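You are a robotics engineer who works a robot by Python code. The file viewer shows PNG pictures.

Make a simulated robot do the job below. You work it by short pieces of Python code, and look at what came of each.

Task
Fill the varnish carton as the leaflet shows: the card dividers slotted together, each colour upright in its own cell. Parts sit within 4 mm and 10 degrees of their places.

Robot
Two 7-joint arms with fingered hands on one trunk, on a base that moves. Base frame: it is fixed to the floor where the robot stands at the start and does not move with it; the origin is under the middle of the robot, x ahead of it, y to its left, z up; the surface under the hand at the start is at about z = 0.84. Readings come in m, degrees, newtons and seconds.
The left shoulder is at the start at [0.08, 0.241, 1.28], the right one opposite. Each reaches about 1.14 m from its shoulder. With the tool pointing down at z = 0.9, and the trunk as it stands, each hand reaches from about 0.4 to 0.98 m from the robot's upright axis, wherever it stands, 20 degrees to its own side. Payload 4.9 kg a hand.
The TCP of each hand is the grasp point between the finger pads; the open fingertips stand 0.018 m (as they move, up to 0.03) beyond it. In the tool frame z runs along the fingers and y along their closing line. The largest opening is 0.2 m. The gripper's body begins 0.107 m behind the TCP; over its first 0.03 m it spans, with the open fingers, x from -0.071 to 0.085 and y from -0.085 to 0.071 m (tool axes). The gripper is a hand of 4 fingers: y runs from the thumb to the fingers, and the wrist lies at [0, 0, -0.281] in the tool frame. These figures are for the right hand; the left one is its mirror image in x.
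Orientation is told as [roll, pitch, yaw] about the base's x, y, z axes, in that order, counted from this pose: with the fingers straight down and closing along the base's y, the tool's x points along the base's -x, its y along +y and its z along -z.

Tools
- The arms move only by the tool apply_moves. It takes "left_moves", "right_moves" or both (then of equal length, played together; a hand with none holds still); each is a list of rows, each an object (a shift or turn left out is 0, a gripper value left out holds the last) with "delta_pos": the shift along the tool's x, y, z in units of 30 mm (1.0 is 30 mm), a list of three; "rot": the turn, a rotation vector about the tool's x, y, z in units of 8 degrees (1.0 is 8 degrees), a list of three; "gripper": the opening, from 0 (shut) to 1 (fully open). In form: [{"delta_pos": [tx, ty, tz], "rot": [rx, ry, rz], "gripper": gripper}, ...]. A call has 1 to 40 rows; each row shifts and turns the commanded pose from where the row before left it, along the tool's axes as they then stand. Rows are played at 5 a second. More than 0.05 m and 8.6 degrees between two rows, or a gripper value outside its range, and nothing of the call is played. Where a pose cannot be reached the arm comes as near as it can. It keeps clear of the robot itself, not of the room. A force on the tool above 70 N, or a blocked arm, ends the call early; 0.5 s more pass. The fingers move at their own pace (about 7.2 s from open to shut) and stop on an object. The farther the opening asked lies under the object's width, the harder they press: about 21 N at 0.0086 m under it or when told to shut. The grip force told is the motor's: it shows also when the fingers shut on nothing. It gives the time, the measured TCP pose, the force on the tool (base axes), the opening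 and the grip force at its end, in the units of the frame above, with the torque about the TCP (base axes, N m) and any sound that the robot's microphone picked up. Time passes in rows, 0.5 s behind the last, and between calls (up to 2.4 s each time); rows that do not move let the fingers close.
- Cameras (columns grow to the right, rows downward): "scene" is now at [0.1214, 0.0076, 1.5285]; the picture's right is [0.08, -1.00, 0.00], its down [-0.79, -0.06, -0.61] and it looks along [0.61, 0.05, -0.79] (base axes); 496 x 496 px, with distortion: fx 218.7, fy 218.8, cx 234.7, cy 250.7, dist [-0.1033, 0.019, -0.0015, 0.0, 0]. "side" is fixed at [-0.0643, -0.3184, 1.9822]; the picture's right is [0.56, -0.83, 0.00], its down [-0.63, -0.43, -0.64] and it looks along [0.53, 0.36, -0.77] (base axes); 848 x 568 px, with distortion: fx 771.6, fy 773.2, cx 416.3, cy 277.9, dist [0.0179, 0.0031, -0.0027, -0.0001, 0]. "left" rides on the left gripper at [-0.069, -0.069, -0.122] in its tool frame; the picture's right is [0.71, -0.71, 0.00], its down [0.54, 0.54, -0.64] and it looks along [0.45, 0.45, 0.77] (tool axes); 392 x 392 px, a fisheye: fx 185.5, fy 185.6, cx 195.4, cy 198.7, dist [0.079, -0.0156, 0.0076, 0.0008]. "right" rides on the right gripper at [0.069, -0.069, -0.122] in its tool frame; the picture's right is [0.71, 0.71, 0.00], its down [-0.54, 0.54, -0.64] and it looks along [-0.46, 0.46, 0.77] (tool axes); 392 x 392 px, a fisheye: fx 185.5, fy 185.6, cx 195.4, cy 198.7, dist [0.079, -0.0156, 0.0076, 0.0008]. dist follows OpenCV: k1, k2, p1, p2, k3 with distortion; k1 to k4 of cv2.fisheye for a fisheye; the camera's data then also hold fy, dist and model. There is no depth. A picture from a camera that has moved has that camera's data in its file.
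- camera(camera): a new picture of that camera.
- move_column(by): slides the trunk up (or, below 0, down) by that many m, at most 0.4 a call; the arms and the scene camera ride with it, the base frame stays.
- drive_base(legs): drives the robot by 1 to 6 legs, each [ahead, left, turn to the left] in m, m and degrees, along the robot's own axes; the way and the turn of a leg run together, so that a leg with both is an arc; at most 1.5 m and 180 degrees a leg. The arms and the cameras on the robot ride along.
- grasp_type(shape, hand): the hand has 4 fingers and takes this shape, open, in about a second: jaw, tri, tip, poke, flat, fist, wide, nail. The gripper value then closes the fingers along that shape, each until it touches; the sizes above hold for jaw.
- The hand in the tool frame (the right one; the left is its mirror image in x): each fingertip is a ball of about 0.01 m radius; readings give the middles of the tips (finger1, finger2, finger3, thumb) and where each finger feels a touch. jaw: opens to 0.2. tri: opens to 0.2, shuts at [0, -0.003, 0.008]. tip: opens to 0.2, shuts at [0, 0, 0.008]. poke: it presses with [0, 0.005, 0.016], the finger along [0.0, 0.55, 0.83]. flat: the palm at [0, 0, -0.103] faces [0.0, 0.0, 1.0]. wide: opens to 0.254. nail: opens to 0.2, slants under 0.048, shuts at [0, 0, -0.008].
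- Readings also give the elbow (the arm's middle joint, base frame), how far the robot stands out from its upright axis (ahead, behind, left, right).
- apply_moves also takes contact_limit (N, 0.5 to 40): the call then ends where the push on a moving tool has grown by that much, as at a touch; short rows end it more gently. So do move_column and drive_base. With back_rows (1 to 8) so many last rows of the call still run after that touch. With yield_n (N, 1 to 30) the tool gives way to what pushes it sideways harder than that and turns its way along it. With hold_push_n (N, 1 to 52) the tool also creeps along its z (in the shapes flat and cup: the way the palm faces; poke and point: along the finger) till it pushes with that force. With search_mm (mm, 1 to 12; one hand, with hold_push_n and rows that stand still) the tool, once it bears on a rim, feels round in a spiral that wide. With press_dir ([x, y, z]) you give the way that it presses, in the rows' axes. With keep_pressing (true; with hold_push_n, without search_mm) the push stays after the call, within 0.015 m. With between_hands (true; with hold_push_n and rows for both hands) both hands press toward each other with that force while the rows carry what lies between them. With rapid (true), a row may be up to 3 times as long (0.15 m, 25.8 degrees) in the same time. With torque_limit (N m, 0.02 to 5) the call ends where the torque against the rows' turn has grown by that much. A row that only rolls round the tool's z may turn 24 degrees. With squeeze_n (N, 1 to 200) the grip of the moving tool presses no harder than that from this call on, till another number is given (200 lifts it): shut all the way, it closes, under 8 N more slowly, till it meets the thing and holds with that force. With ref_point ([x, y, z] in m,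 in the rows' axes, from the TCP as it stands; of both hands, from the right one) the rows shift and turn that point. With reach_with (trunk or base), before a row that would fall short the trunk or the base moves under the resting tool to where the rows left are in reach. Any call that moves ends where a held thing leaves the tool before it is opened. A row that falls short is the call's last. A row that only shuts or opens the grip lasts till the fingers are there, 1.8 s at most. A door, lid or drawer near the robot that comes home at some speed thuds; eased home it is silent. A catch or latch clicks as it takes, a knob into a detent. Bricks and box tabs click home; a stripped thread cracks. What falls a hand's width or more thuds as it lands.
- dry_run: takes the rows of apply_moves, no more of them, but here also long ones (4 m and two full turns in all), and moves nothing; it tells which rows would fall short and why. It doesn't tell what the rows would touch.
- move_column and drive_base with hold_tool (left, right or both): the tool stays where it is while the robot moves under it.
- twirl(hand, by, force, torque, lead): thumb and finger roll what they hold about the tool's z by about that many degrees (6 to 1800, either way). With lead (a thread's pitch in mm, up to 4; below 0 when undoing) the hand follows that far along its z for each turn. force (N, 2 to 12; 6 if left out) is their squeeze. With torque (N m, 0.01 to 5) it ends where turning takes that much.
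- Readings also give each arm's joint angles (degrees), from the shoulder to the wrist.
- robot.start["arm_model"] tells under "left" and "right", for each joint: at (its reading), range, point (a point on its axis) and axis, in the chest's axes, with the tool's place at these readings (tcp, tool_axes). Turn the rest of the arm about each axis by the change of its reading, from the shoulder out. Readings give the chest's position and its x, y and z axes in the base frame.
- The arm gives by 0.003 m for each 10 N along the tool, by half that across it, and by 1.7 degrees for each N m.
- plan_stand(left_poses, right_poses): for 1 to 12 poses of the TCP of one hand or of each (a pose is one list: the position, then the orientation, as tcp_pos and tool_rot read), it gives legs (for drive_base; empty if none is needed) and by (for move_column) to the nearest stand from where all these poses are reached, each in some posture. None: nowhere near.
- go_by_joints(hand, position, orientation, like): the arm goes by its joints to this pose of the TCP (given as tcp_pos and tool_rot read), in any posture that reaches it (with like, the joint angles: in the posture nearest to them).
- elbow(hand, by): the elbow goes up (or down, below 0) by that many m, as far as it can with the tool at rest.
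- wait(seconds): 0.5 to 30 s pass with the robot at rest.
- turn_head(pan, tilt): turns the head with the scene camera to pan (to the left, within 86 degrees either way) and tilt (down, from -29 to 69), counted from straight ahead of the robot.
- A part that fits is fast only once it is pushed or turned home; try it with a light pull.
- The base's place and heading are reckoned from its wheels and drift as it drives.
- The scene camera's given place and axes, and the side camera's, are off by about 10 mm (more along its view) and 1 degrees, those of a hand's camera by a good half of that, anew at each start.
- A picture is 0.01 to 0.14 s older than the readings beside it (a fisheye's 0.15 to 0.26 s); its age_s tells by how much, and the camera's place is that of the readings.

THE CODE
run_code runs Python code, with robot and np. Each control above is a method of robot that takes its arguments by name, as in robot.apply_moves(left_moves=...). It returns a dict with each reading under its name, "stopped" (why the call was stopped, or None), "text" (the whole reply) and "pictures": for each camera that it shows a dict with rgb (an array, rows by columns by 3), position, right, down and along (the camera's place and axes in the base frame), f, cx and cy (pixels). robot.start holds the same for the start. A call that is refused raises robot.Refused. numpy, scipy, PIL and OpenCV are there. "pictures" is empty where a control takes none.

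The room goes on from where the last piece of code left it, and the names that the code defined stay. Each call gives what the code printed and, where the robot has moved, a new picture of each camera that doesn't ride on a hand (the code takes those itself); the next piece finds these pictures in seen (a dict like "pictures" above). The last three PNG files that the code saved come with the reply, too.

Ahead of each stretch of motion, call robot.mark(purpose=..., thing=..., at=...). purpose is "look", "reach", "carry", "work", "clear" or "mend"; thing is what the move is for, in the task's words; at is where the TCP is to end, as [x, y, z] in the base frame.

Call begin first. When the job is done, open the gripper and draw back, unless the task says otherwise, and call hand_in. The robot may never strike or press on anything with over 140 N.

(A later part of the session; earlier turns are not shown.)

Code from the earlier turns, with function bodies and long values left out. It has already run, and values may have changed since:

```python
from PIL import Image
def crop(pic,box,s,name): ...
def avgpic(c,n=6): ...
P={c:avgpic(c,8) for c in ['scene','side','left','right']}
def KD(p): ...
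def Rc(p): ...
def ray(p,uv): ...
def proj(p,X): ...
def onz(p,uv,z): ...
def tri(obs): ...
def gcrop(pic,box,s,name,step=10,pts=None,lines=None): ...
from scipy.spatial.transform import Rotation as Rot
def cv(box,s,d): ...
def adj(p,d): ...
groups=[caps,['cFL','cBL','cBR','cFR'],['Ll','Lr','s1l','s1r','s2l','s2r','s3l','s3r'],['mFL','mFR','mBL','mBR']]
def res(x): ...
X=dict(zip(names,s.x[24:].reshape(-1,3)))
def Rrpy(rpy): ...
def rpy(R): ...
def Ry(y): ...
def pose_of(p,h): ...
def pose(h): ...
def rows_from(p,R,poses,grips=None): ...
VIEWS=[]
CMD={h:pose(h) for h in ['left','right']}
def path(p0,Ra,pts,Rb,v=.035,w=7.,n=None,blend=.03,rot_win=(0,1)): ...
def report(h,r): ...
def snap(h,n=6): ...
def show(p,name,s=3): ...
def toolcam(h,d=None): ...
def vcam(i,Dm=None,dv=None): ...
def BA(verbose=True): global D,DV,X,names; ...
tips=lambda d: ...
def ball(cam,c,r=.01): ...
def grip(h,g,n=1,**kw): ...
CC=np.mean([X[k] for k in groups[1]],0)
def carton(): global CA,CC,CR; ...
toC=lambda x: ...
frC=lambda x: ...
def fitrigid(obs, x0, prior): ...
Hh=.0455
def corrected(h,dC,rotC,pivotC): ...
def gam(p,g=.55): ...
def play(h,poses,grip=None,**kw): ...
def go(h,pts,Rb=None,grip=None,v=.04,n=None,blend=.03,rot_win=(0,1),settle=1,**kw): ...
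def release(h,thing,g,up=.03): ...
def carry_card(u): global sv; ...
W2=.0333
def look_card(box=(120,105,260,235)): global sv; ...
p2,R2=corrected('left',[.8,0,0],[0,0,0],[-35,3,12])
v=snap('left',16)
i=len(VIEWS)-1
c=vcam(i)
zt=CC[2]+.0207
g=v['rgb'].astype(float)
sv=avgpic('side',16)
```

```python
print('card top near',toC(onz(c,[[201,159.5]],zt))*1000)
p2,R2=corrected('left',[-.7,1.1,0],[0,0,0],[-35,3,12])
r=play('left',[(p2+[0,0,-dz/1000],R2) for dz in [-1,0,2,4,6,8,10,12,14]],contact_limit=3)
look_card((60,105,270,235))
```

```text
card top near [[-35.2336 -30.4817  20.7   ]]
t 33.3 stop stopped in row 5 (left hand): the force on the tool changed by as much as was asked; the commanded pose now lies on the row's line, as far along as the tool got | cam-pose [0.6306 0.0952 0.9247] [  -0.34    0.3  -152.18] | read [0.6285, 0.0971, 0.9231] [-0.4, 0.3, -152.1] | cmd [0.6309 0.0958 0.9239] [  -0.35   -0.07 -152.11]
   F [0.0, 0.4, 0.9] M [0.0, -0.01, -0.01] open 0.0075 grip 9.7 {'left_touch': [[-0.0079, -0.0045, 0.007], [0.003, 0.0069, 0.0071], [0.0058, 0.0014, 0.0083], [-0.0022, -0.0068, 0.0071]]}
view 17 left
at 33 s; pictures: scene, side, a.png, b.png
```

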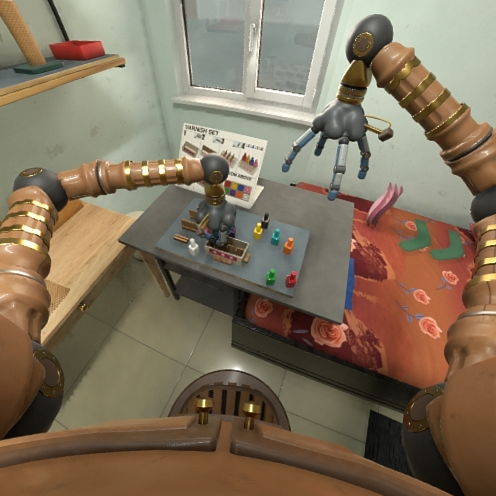

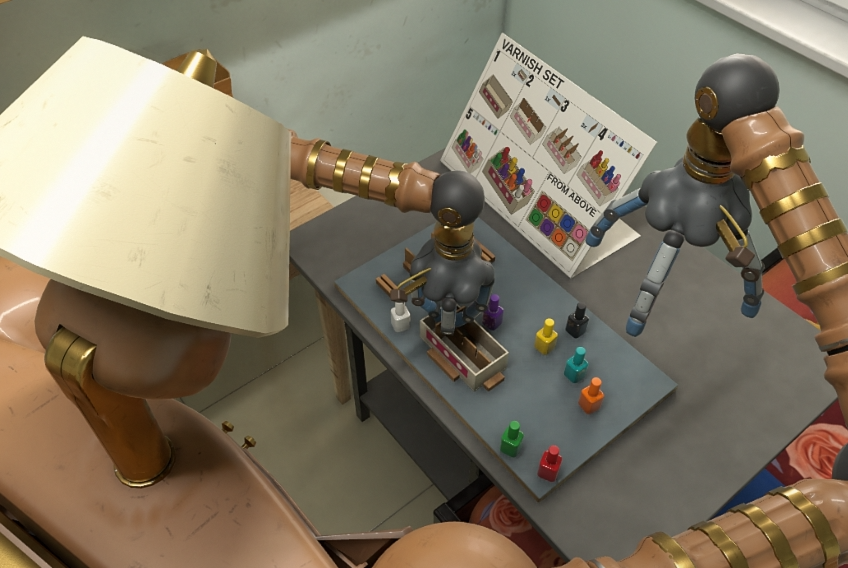

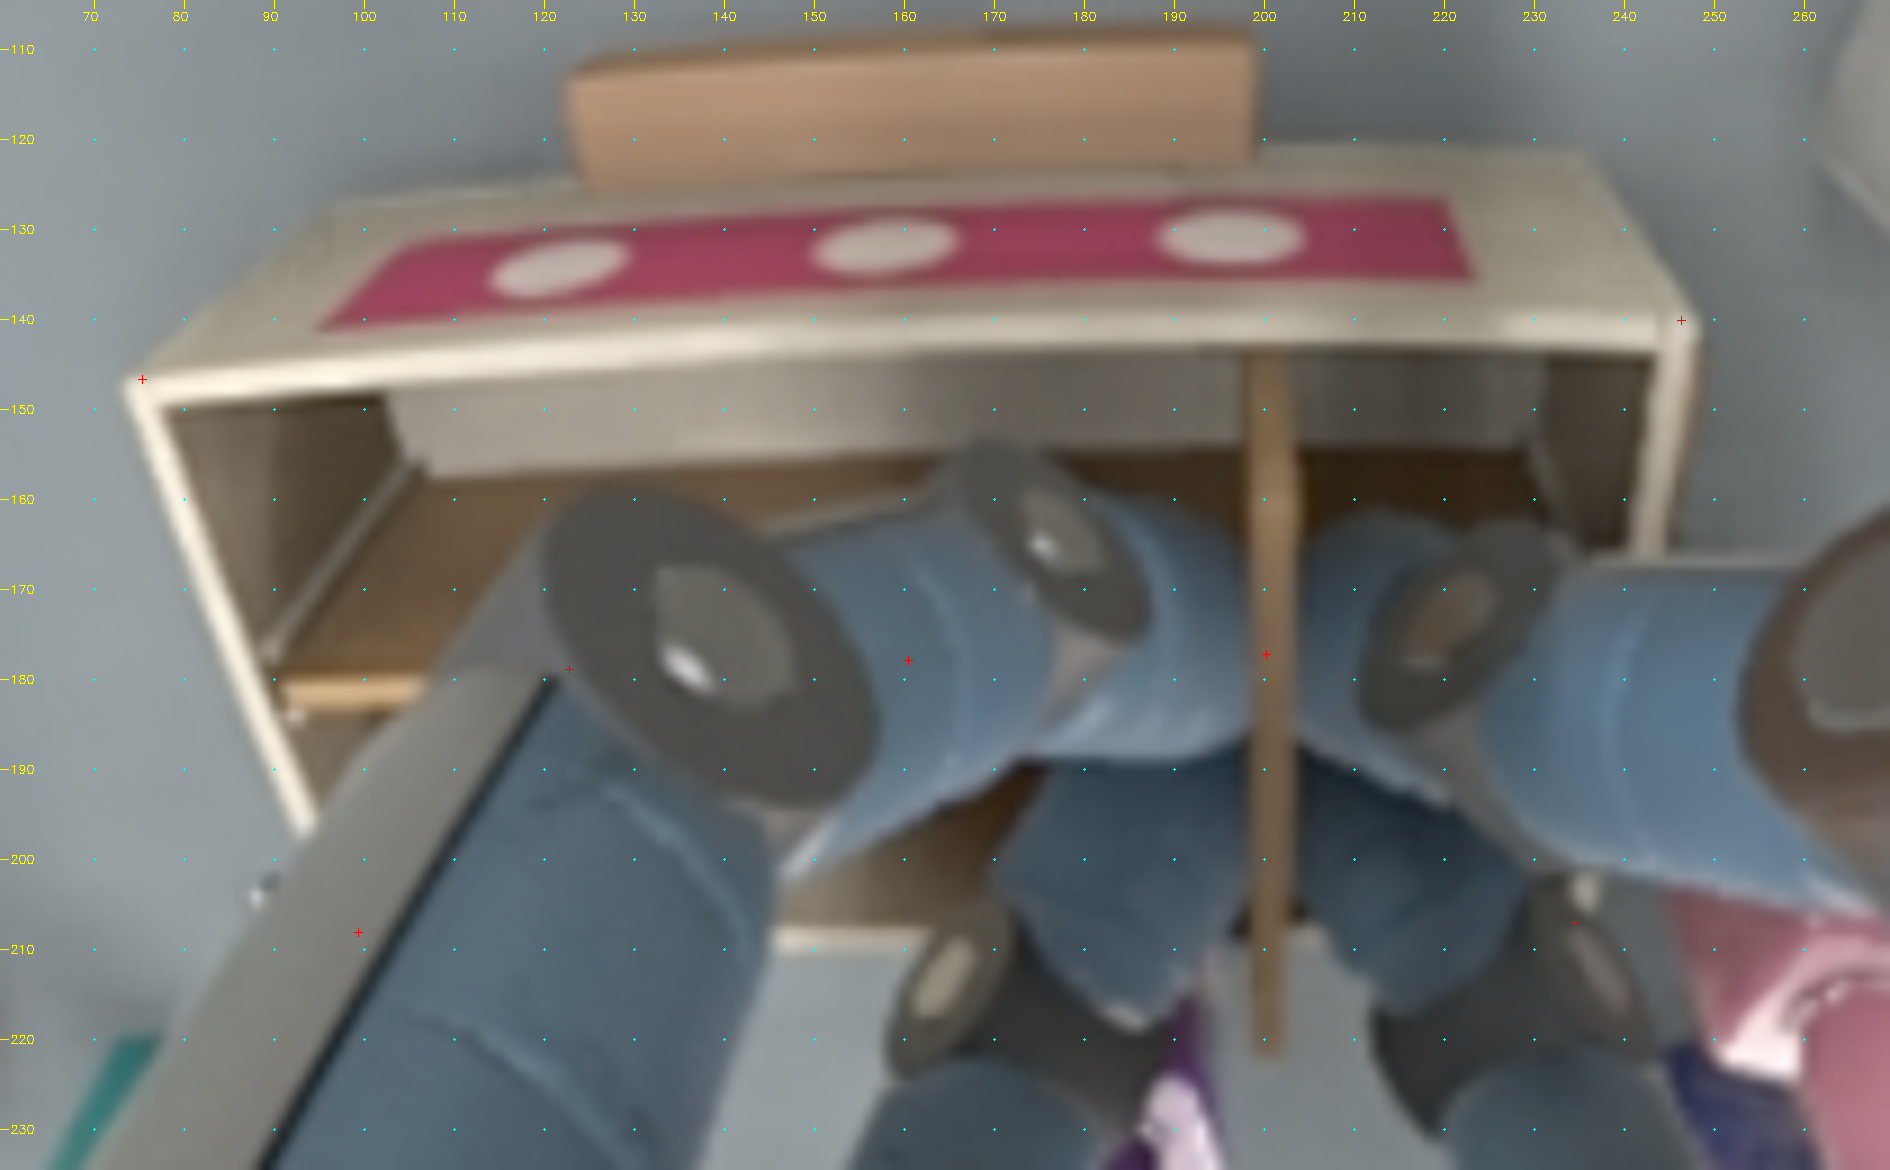

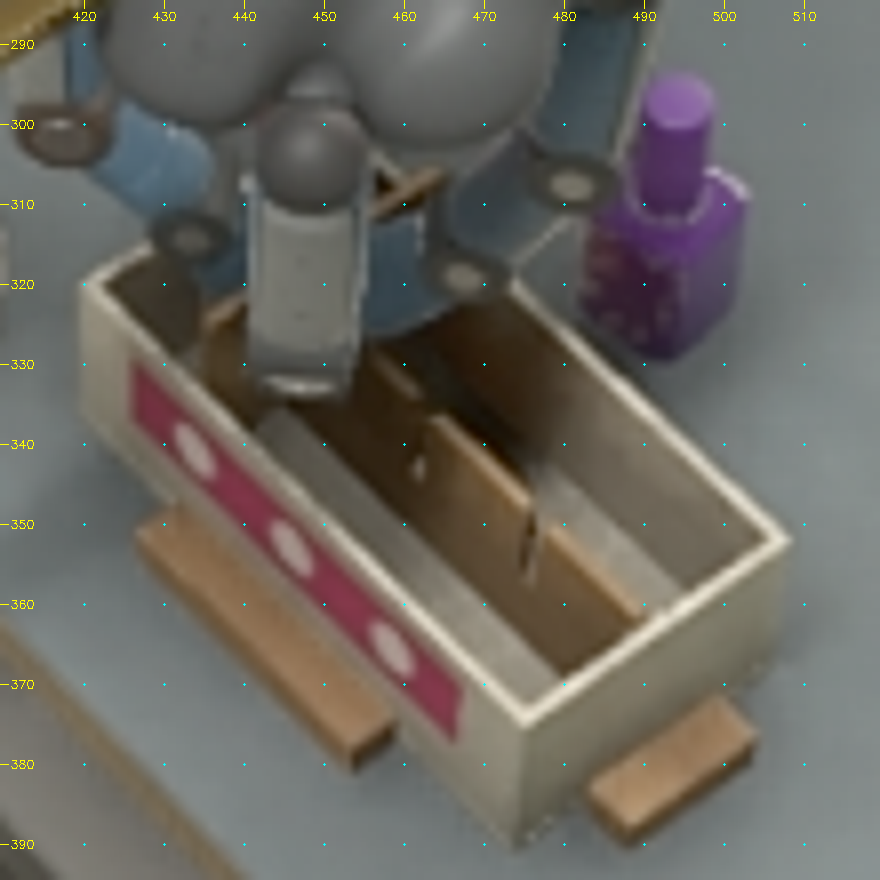

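```python
v=snap('left',16); i=len(VIEWS)-1
for k in [11,12,13,14,i]:
    g=VIEWS[k]['rgb'].astype(float)
    print(k,'148..',g[148:166,200:203,0].mean(1).round(0)); print('   217..',(g[217:226,199:202,0]-g[217:226,199:202,2]).mean(1).round(0),g[217:226,199:202,2].mean(1).round(0)); print('   130..',g[130:138,198:202,2].mean(1).round(0))
c=vcam(13)
obs=[(c,[0,-W2,-Hh],[199.5,134.4],.4),(c,[0,W2,0],[200.4,222.3],.4),(c,[0,-W2,0],[201.0,159.5],.4)]
x=fitrigid(obs,np.array([-.0358,0,.056,0,0,0]),np.array([.01,.01,.01,.2,.02,.03]))
print((Rot.from_rotvec(x[3:]).apply([[0,-W2,-Hh],[0,0,-Hh],[0,W2,-Hh],[0,0,-Hh/2]])+x[:3])*1000)
ims=[np.array(Image.fromarray(gam(VIEWS[k],.7)).crop((188,125,214,230)).resize((26*10,105*10),Image.BICUBIC)) for k in [11,12,13,14,i]]
Image.fromarray(np.hstack(ims)).save('a.png')
```

```text
view 18 left
11 148.. [ 74.  76.  78.  80.  81.  83.  85.  86.  88.  95. 100.  96.  93.  94.  94.  94.  94.  94.]
   217.. [28. 23. 17. 11.  8.  8.  9. 10. 10.] [39. 37. 40. 57. 75. 83. 84. 83. 82.]
   130.. [79. 77. 68. 49. 42. 40. 36. 32.]
12 148.. [61. 62. 64. 65. 68. 69. 69. 71. 73. 74. 73. 67. 59. 54. 53. 53. 53. 53.]
   217.. [24. 23. 22. 23. 23. 20. 16. 13. 11.] [40. 39. 40. 41. 45. 57. 73. 79. 79.]
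   130.. [86. 83. 81. 78. 68. 47. 34. 28.]
13 148.. [105. 105. 104. 104. 104. 103. 104. 108. 115. 119. 120. 120. 118. 116. 113. 110. 109. 108.]
   217.. [ 34.  33.  33.  33.  29.  18.   5.  -5. -10.] [ 61.  61.  62.  63.  68.  82. 101. 111. 114.]
   130.. [70. 70. 71. 69. 65. 61. 57. 55.]
14 148.. [ 94.  95.  95.  96.  95.  96.  96.  97. 100. 104. 105. 105. 112. 114. 111. 108. 106. 103.]
   217.. [26. 26. 26. 24. 19.  8. -1. -7. -9.] [ 54.  55.  58.  63.  70.  84.  96. 100. 102.]
   130.. [132. 114.  75.  57.  82. 100. 104. 125.]
18 148.. [ 79.  82.  85.  86.  85.  86.  87.  90.  96. 100. 101. 106. 113. 114. 110. 106. 104. 101.]
   217.. [28. 28. 28. 28. 23. 12.  0. -7. -9.] [49. 48. 49. 51. 58. 73. 90. 95. 97.]
   130.. [120. 122. 124. 111.  63.  52.  82.  95.]
pos mm [-34.6   4.7  57.4] rot [-1.48  0.21  0.52] +- [0.2 0.6 0.9] [0.5  0.51 0.38] res [-0.1 -0.  -0.1  0.   0.1 -0.   0.1  0.5  0.1 -0.1  0.2  0.3]
[[-34.4729 -29.7866  12.7431]
 [-34.7744   3.501   11.8857]
 [-35.076   36.7886  11.0284]
 [-34.6941   4.0875  34.628 ]]
at 33 s; pictures: a.png
```

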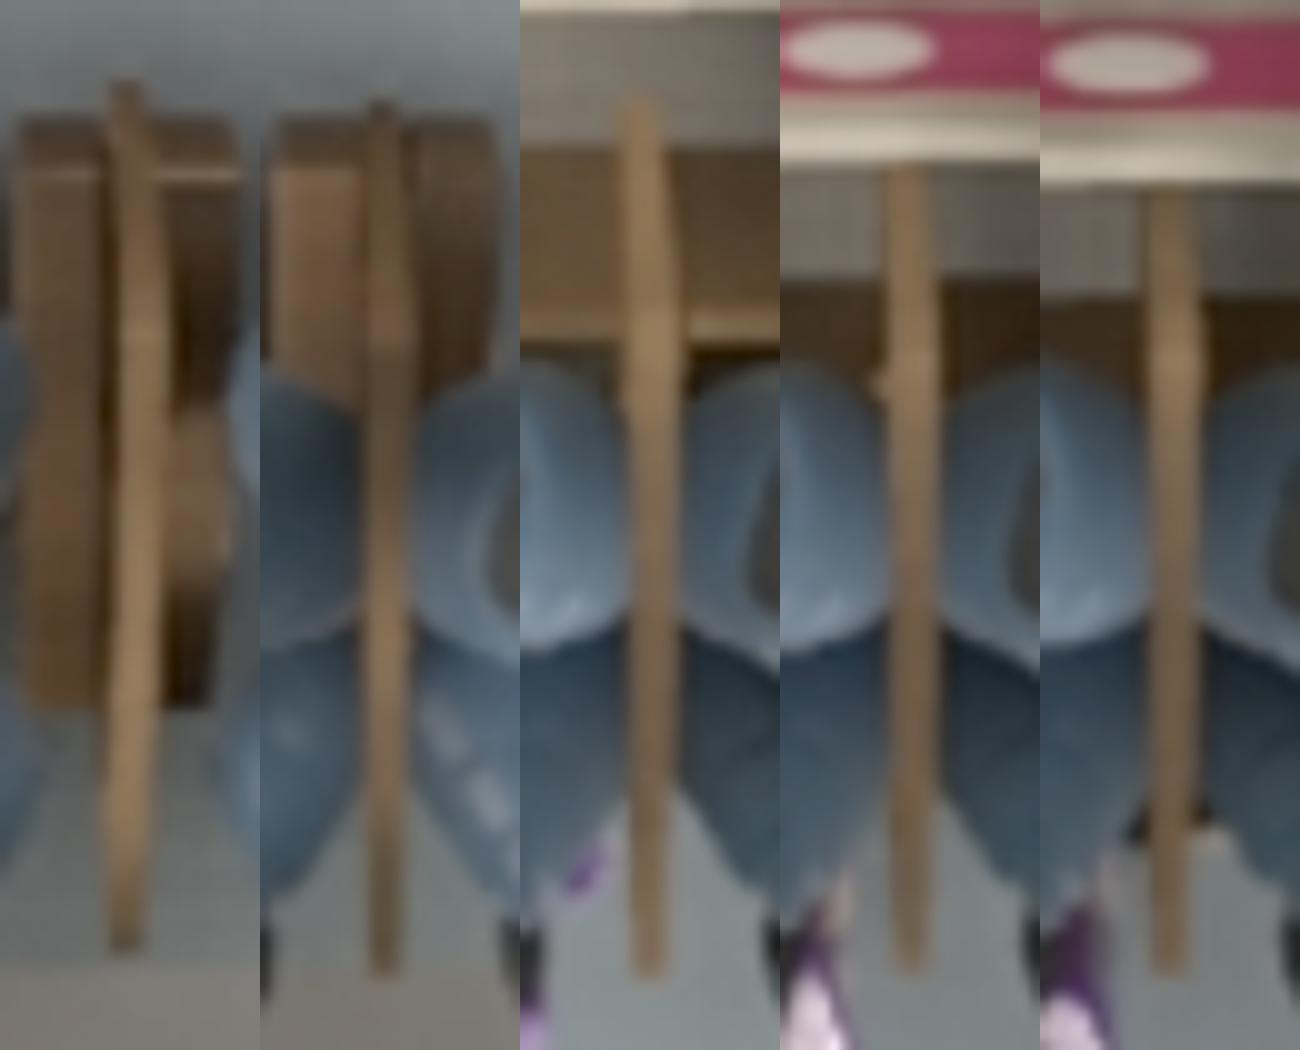

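```python
from scipy.ndimage import map_coordinates, gaussian_filter1d
def profile(i,a,b,along,wd,n=15,step=.0001):
    """colour along the carton-frame line a..b (mm), averaged over +-wd mm in direction along"""
    a=np.array(a)/1000;b=np.array(b)/1000; m=int(np.linalg.norm(b-a)/step)+1
    t=np.linspace(0,1,m); c=vcam(i); out=0
    for o in np.linspace(-wd,wd,n):
        uv=proj(c,frC(a+np.outer(t,b-a)+np.array(along)*o/1000))
        out=out+np.array([map_coordinates(VIEWS[i]['rgb'][:,:,k].astype(float),[uv[:,1],uv[:,0]],order=3) for k in range(3)]).T
    return (a+np.outer(t,b-a))*1000,out/n
def edge(i,a,b,along,wd,sign):
    x,c=profile(i,a,b,along,wd,n=9); g=gaussian_filter1d(c@[.3,.59,.11],3,order=1)*sign; k=np.argmax(g[4:-4])+4
    ax=np.argmax(np.abs(np.array(b)-a)); return round(float(x[k,ax]),2)
for i in [13,14,16,18]:
    print(i,'front in',edge(i,[15,-37,0],[15,-31,0],[1,0,0],15,-1),edge(i,[-55,-37,0],[-55,-31,0],[1,0,0],10,-1),
      'back in/out',edge(i,[12,31,0],[12,38,0],[1,0,0],4,1),edge(i,[12,35,0],[12,42,0],[1,0,0],4,-1),
      'left in',edge(i,[-74,-25,0],[-67,-25,0],[0,1,0],6,-1),'right in/out',edge(i,[67,-10,0],[73,-10,0],[0,1,0],15,1),edge(i,[70,-10,0],[76,-10,0],[0,1,0],15,-1),
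      'long foot',edge(i,[-55,-4,-48],[-55,5,-48],[1,0,0],9,-1),edge(i,[40,-4,-48],[40,5,-48],[1,0,0],20,-1),
      'long top',edge(i,[60,-3,-2.5],[60,3,-2.5],[1,0,0],5,1),edge(i,[60,1,-2.5],[60,7,-2.5],[1,0,0],5,-1),
      'stop',edge(i,[-10,-58,-42],[-10,-46,-42],[1,0,0],20,1),edge(i,[-42,-47,-42],[-30,-47,-42],[0,1,0],3,1))
```

```text
13 front in -34.46 -34.46 back in/out 37.19 35.41 left in -70.45 right in/out 69.95 73.25 long foot -0.2 -0.7 long top -0.5 2.6 stop -50.7 -35.9
14 front in -33.03 -33.54 back in/out 35.77 39.16 left in -70.14 right in/out 70.86 74.07 long foot 0.3 1.0 long top 1.1 5.0 stop -48.8 -35.0
16 front in -33.75 -33.75 back in/out 35.16 38.86 left in -70.65 right in/out 70.66 73.76 long foot 0.0 0.4 long top 1.2 4.6 stop -50.1 -36.1
18 front in -33.03 -33.14 back in/out 35.36 39.16 left in -70.04 right in/out 70.66 73.76 long foot 1.1 1.2 long top 1.6 4.7 stop -49.1 -35.1
at 33 s; pictures: none, as the robot has not moved
```

```python
p=CMD['left'][0]
robot.mark(purpose='work',thing='short card divider',at=[float(p[0]),float(p[1]),.917])
r=robot.apply_moves(left_moves=[{'delta_pos':[0,0,0],'rot':[0,0,0]}]*5,hold_push_n=8,search_mm=2)
print(r['text'][:900]); report('left',r)
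look_card((60,105,270,235))
```

```text
clock: 50.4
left_tcp_pos: [0.6278, 0.0971, 0.9247]
left_tool_rot: [-0.3, 0.2, -152.1]
left_ft_force: [0.2, -0.2, 0.0]
left_mean force: [-0.23, 0.21, 4.27]
left_moment: [-0.03, -0.01, -0.04]
left_opening: 0.0083
left_finger_force: 10.1
left_shape: jaw
left_fingertips: [[-0.0132, 0.0004, 0.0065], [0.0002, 0.0118, 0.0065], [0.0113, 0.0003, 0.0083], [-0.0004, -0.0111, 0.007]]
left_touch: [[-0.008, -0.0043, 0.0075], [0.0028, 0.0069, 0.0066], [0.0061, 0.0022, 0.0082], [-0.0007, -0.0061, 0.0064]]
left_joint angles: [37.3, 83.1, -93.8, 109.4, 81.7, -89.0, 10.4]
left_elbow: [0.4588, 0.4764, 1.2248]
right_tcp_pos: [0.6819, -0.2108, 1.1987]
right_tool_rot: [0.0, 0.1, 0.1]
right_ft_force: [0.0, 0.4, 0.3]
right_mean force: [-0.01, 0.02, -0.01]
right_moment: [0.0, 0.02, 0.02]
right_opening: 0.1998
right_finger_force: 0.1
right_shape: jaw
right_fingertips: [[0.1088, 0.0006, 0.0085], [-0.0002, 0.1094, 0
t 50.4 stop None | cam-pose [0.6284 0.0959 0.9257] [  -0.43    0.16 -152.22] | read [0.6278, 0.0971, 0.9247] [-0.3, 0.2, -152.1] | cmd [0.6309 0.0958 0.9239] [  -0.35   -0.07 -152.11]
   F [0.2, -0.2, 0.0] M [-0.03, -0.01, -0.04] open 0.0083 grip 10.1 {'left_mean force': [-0.23, 0.21, 4.27], 'left_touch': [[-0.008, -0.0043, 0.0075], [0.0028, 0.0069, 0.0066], [0.0061, 0.0022, 0.0082], [-0.0007, -0.0061, 0.0064]], 'right_mean force': [-0.01, 0.02, -0.01], 'the left tool went since the first touch': [-0.001, 0.0013, 0.0002]}
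view 19 left
at 50 s; pictures: scene, side, a.png, b.png
```

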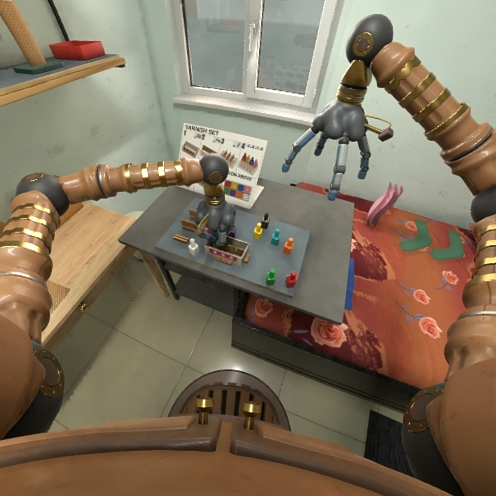

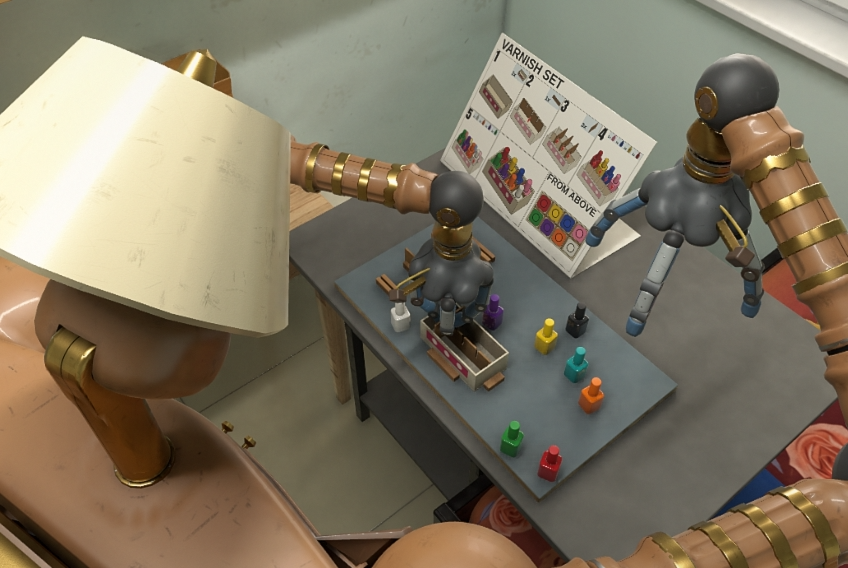

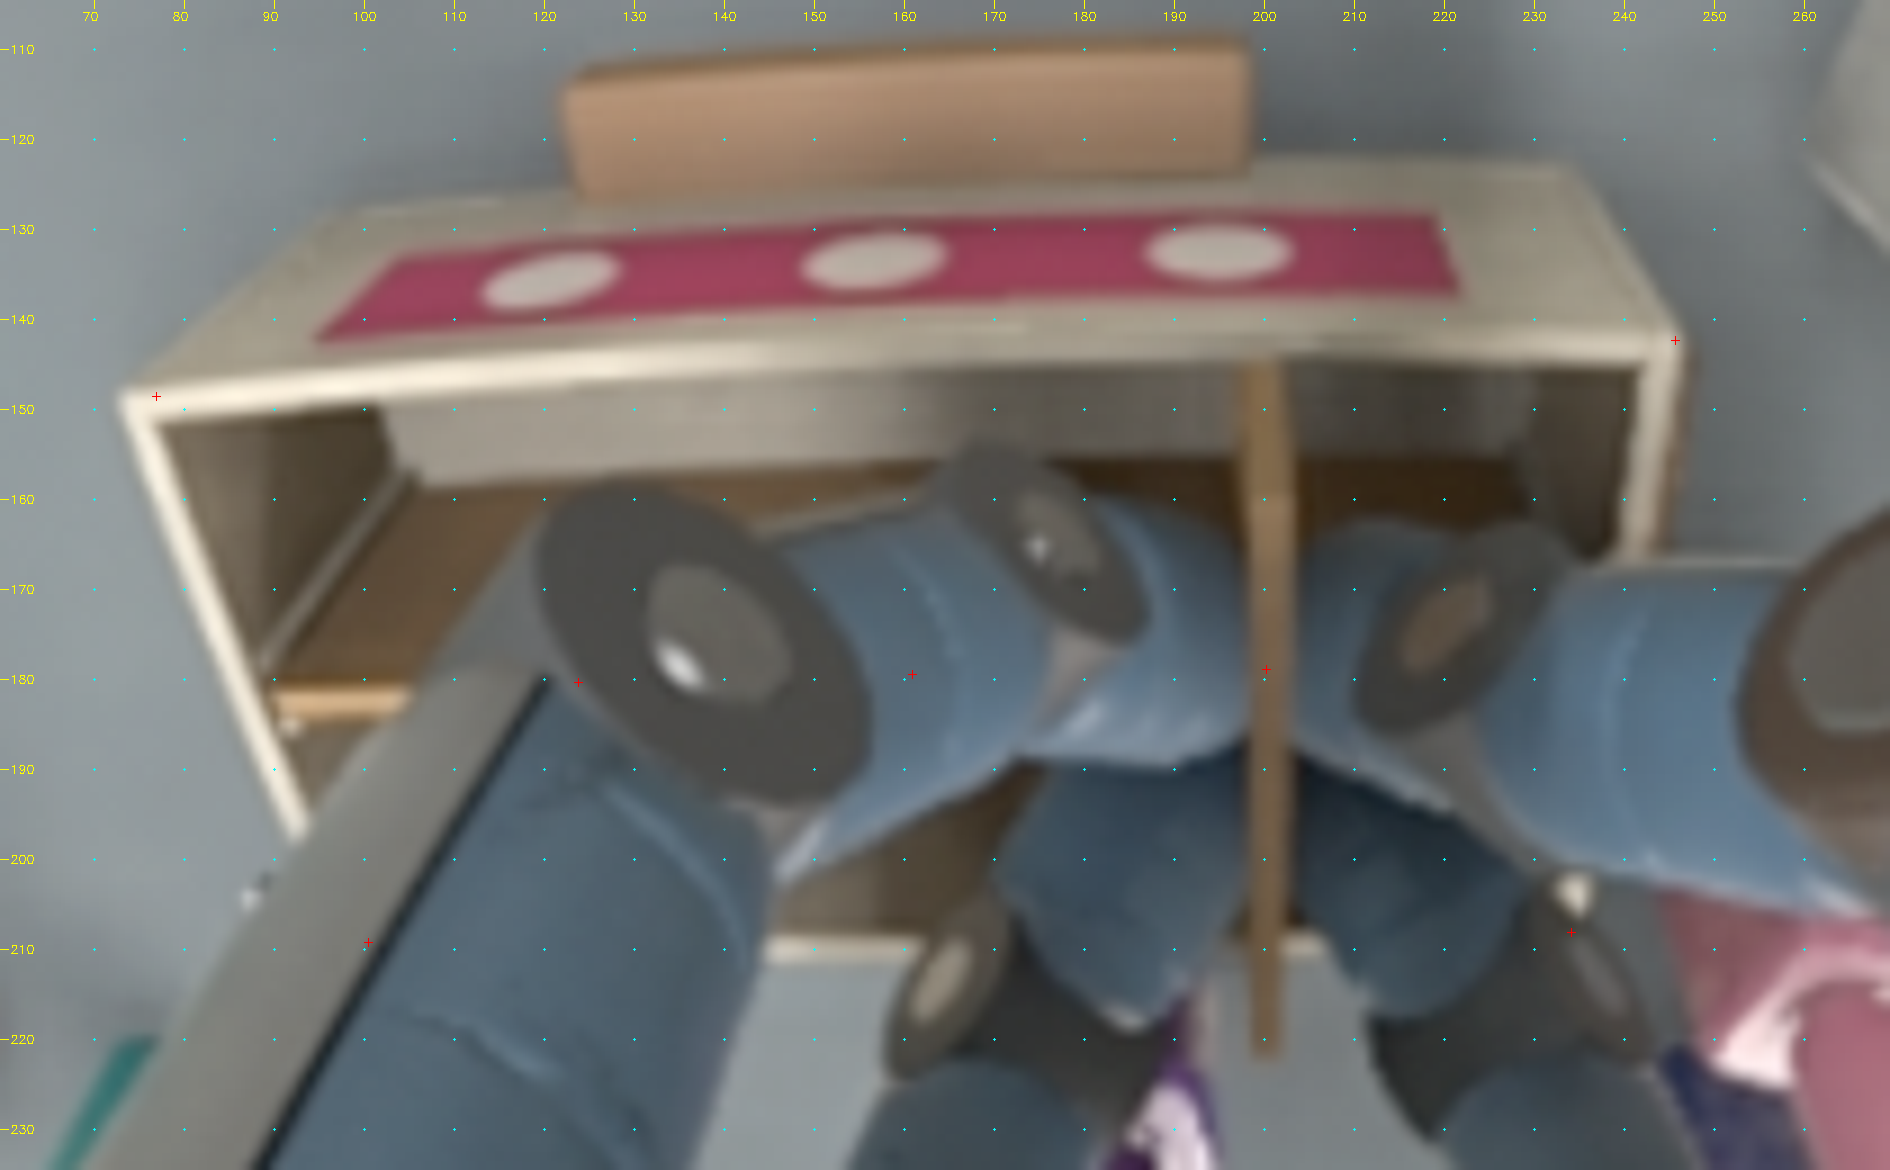

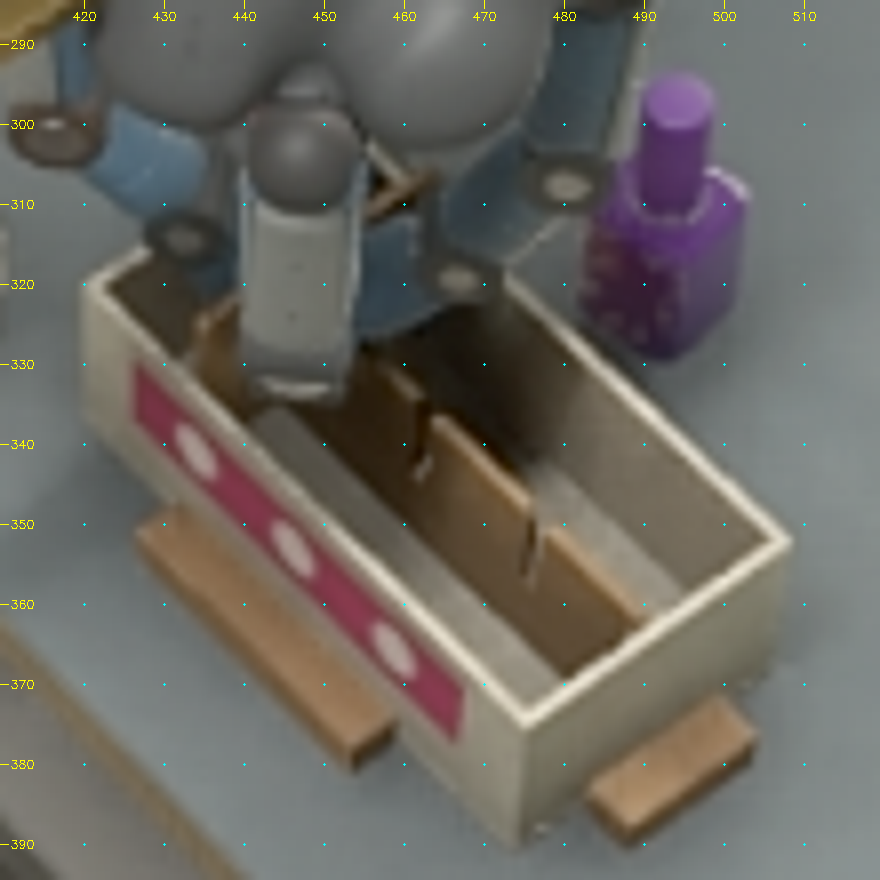

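```python
print(r['text'][900:])
v=snap('left',16); i=len(VIEWS)-1
def cardrep(i,zt):
    f=edge(i,[-55,-37,0],[-55,-30,0],[1,0,0],10,-1); b=edge(i,[12,31,0],[12,38,0],[1,0,0],4,1)
    l=edge(i,[-74,-25,0],[-66,-25,0],[0,1,0],6,-1); rr=edge(i,[67,-10,0],[74,-10,0],[0,1,0],15,1)
    print('front',f,edge(i,[15,-37,0],[15,-30,0],[1,0,0],15,-1),'back',b,'left',l,'right',rr,'long foot',edge(i,[-55,-4,-47],[-55,5,-47],[1,0,0],9,-1),'long top',edge(i,[60,-3,-1],[60,3,-1],[1,0,0],5,1),edge(i,[60,1,-1],[60,7,-1],[1,0,0],5,-1))
cardrep(i,0)
c=vcam(i); print('tcp',toC(pose('left')[0])*1000)
print('card top',toC(onz(c,[[200.3,222.1],[200.6,192],[200.5,156]],pose('left')[0][2]+.0003))*1000, toC(onz(c,[[199.7,145]],CC[2]))*1000)
ims=[np.array(Image.fromarray(gam(VIEWS[k],.7)).crop((192,85,214,230)).resize((22*9,145*9),Image.BICUBIC)) for k in [5,6,7,8,9,10]]
Image.fromarray(np.hstack(ims)).save('a.png')
gcrop(gam(VIEWS[4],.6),(100,40,240,165),10,'b.png')
gcrop(gam(P['side'],.7),(400,205,505,290),14,'c.png')
```

```text
.0088], [-0.1086, 0.0007, 0.0077], [0.0004, -0.1098, 0.0076]]
right_joint angles: [40.8, 90.6, -64.3, 97.8, 94.2, -115.3, -32.0]
right_elbow: [0.4443, -0.506, 1.3039]
left joints allow a turn about the tool's z of: [180.0, -170.0]
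the left tool went since the first touch: [-0.001, 0.0013, 0.0002]
trunk travel left (down, up): [-0.298, 0.542]
robot x, y, heading: [-0.0019, -0.0035, -0.0]
stands out: [0.801, 0.3, 0.548, 0.595]
chest position: [0.0057, -0.0008, 1.2798]
chest axes: [[1.0, 0.0, -0.0053], [0.0, 1.0, 0.0003], [0.0053, -0.0003, 1.0]]
head pan, tilt: [4.5, 51.8]
view 20 left
front -33.55 -33.65 back 35.36 left -69.14 right 72.68 long foot -0.1 long top 0.2 2.9
tcp [-35.7624  -3.8036  20.4713]
card top [[-35.6025  33.408   20.7713]
 [-35.2602  -1.9639  20.7713]
 [-34.6947 -33.8994  20.7713]] [[-34.8744 -33.0632   0.    ]]
at 50 s; pictures: a.png, b.png, c.png
```

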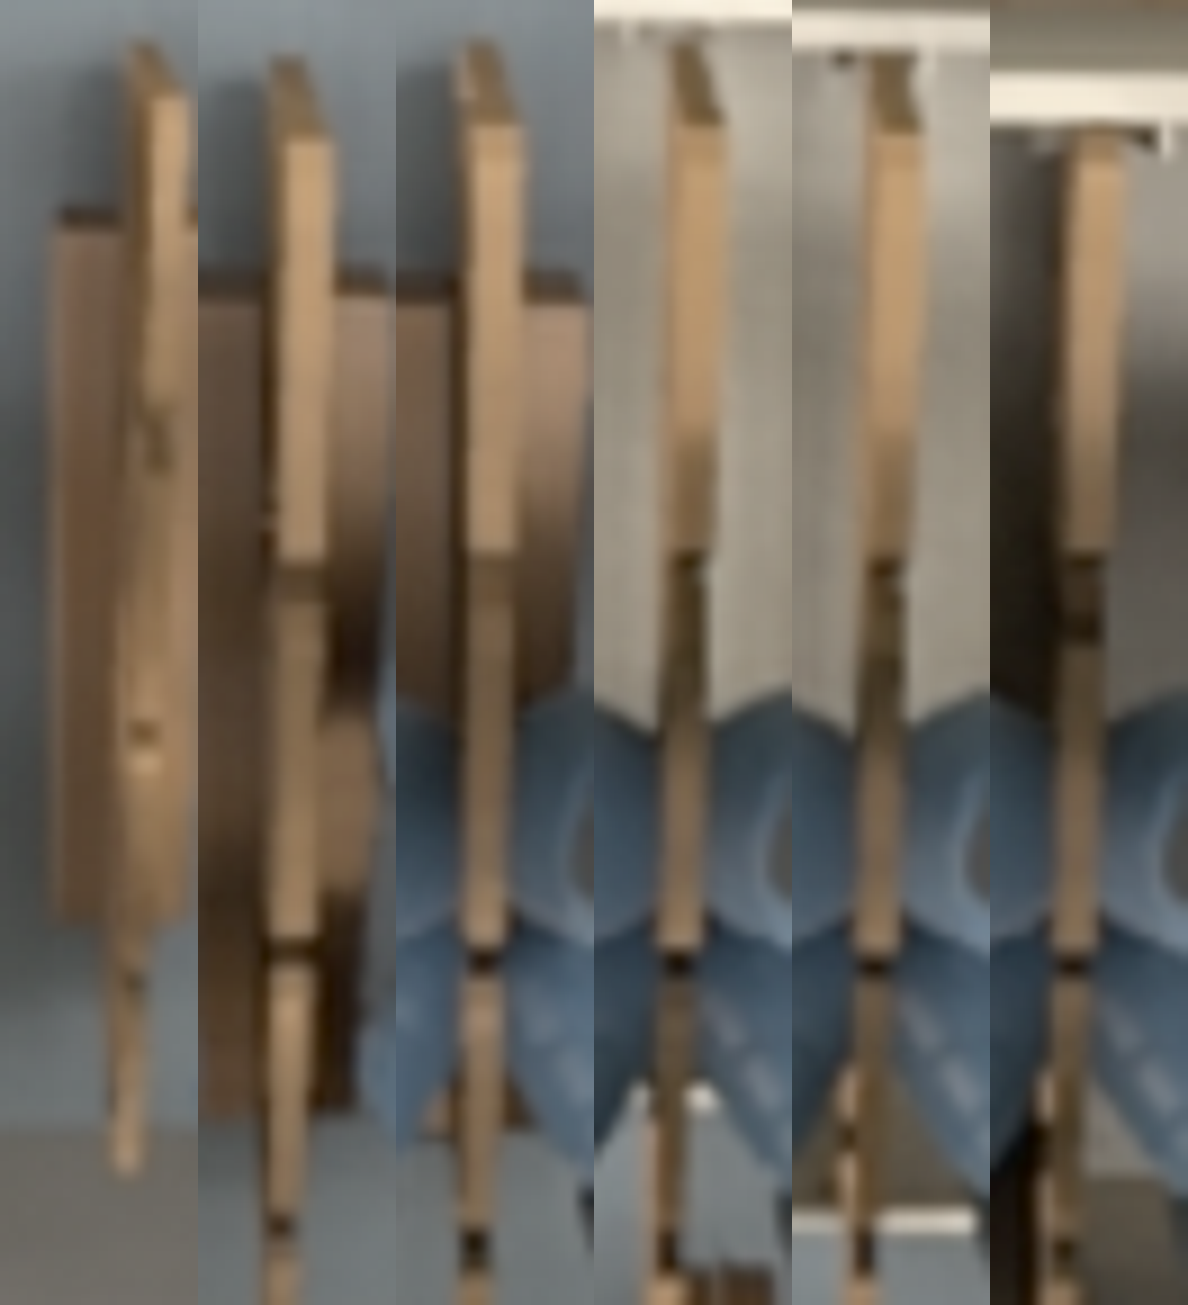

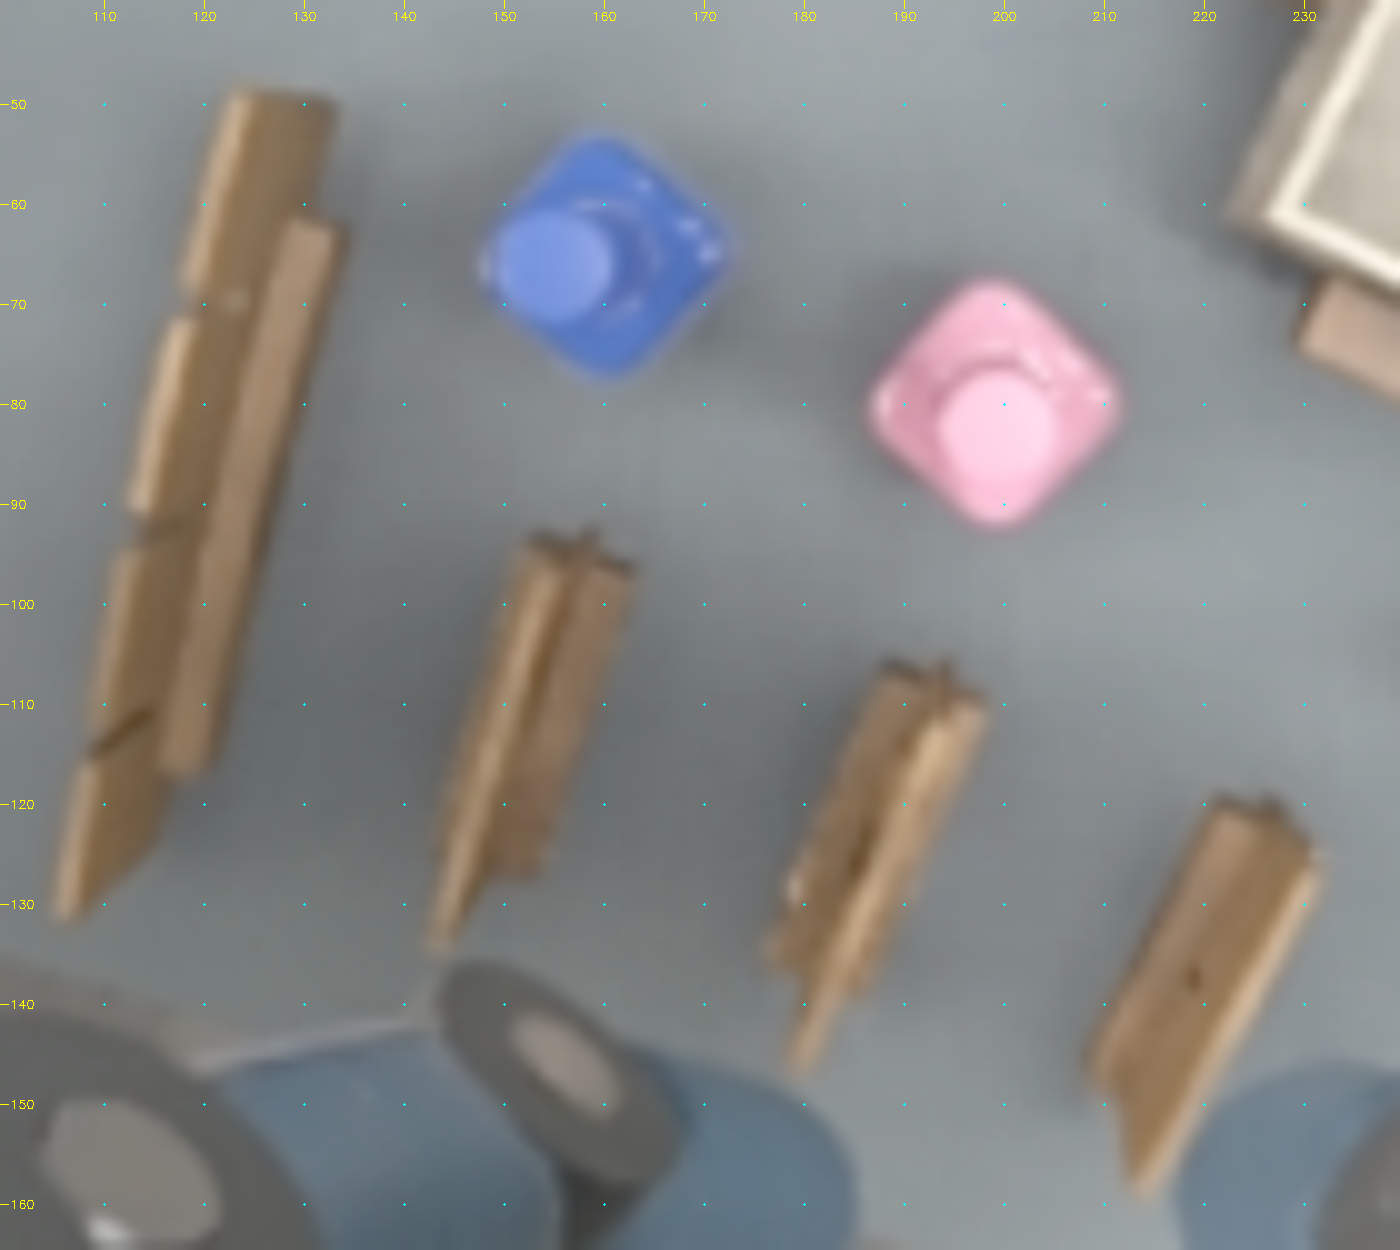

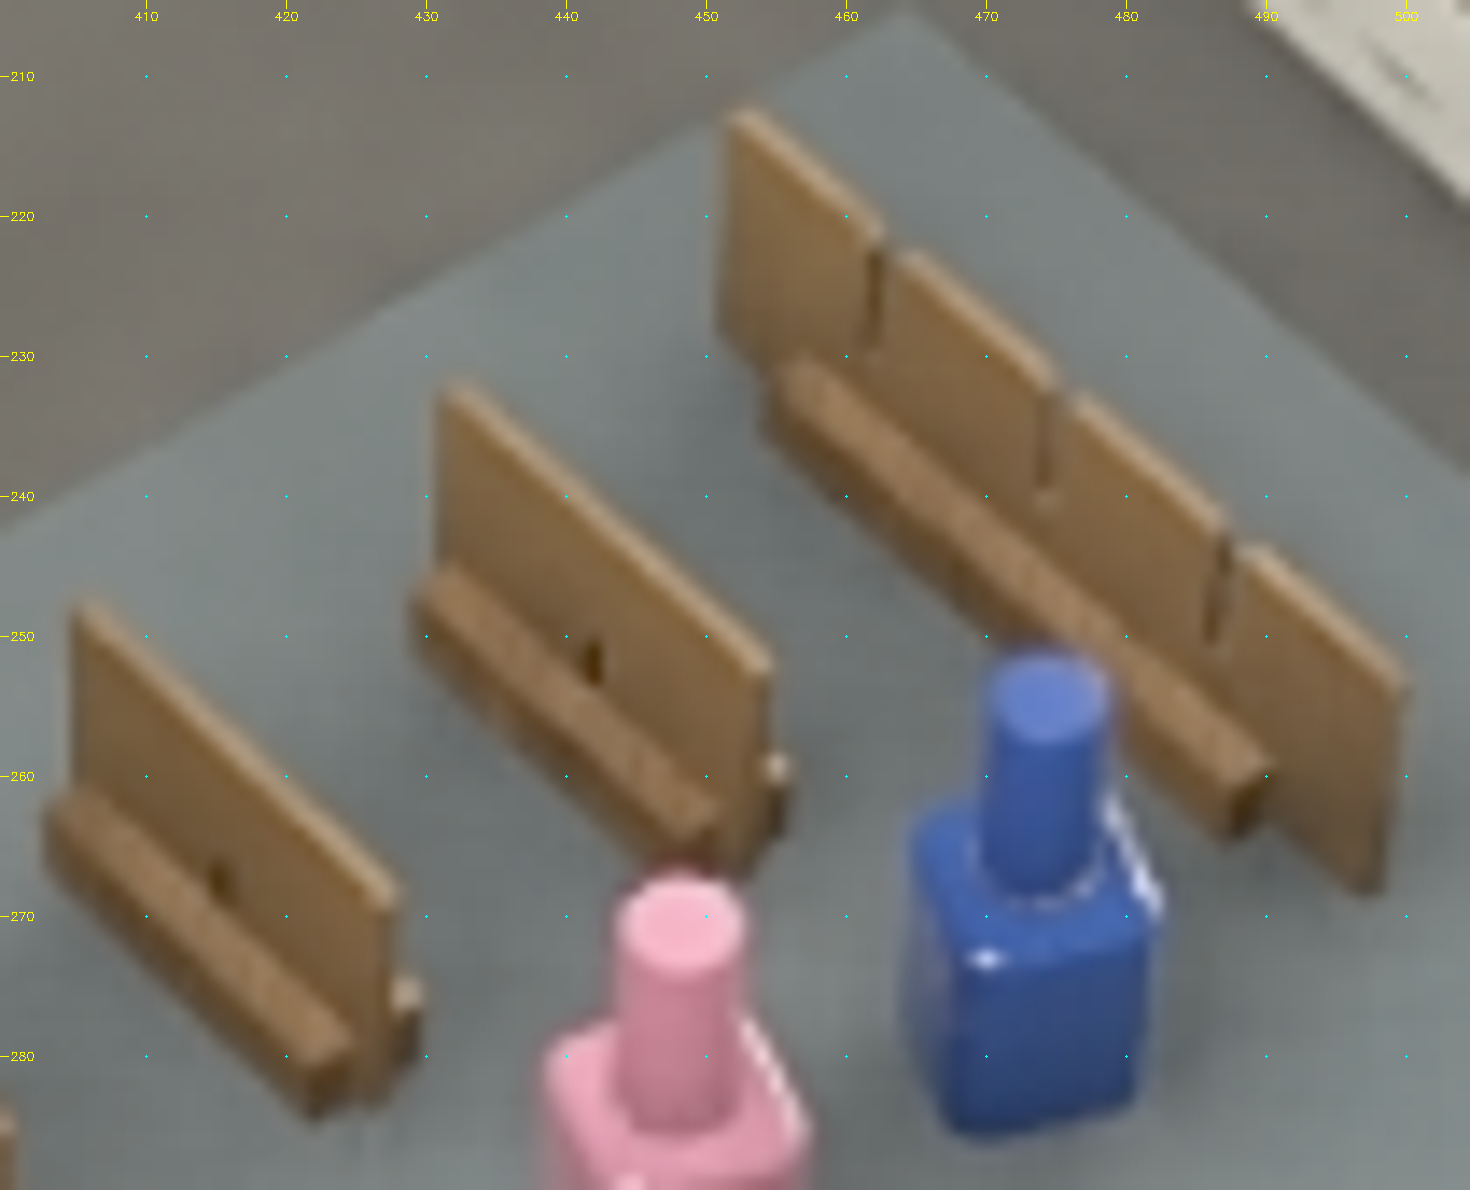

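```python
CMD['left']=(np.array([.6293,.0964,.9250]),CMD['left'][1])
p2,R2=corrected('left',[.4,1.7,0],[0,0,0],[-35,3,12])
r=play('left',[(p2+[0,0,-dz/1000],R2) for dz in [-.5,0,1.5,3,4.5,4.5,4.5,4.5]])
print(r['left_fingertips'])
look_card((60,105,270,235)); i=len(VIEWS)-1; cardrep(i,0)
```

```text
t 52.6 stop None | cam-pose [0.6318 0.0966 0.9242] [  -0.26    0.29 -152.06] | read [0.6308, 0.0963, 0.9243] [-0.3, 0.4, -152.0] | cmd [0.6308 0.0955 0.9205] [  -0.35   -0.07 -152.11]
   F [-1.3, 0.9, 9.1] M [0.03, -0.03, 0.03] open 0.0082 grip 10.2 {'left_mean force': [-0.95, -0.38, 9.3], 'left_touch': [[-0.0079, -0.0042, 0.0067], [0.0012, 0.0078, 0.0095], [0.0067, -0.0004, 0.01], [-0.0019, -0.005, 0.0069]], 'right_mean force': [-0.04, 0.2, 0.11]}
[[-0.0132, 0.0004, 0.0065], [-0.0007, 0.0116, 0.0072], [0.0111, 0.0002, 0.0068], [-0.0004, -0.0111, 0.007]]
view 21 left
front -32.43 -32.33 back 35.87 left -70.46 right 70.45 long foot 1.0 long top 1.3 4.2
at 53 s; pictures: scene, side, a.png, b.png
```

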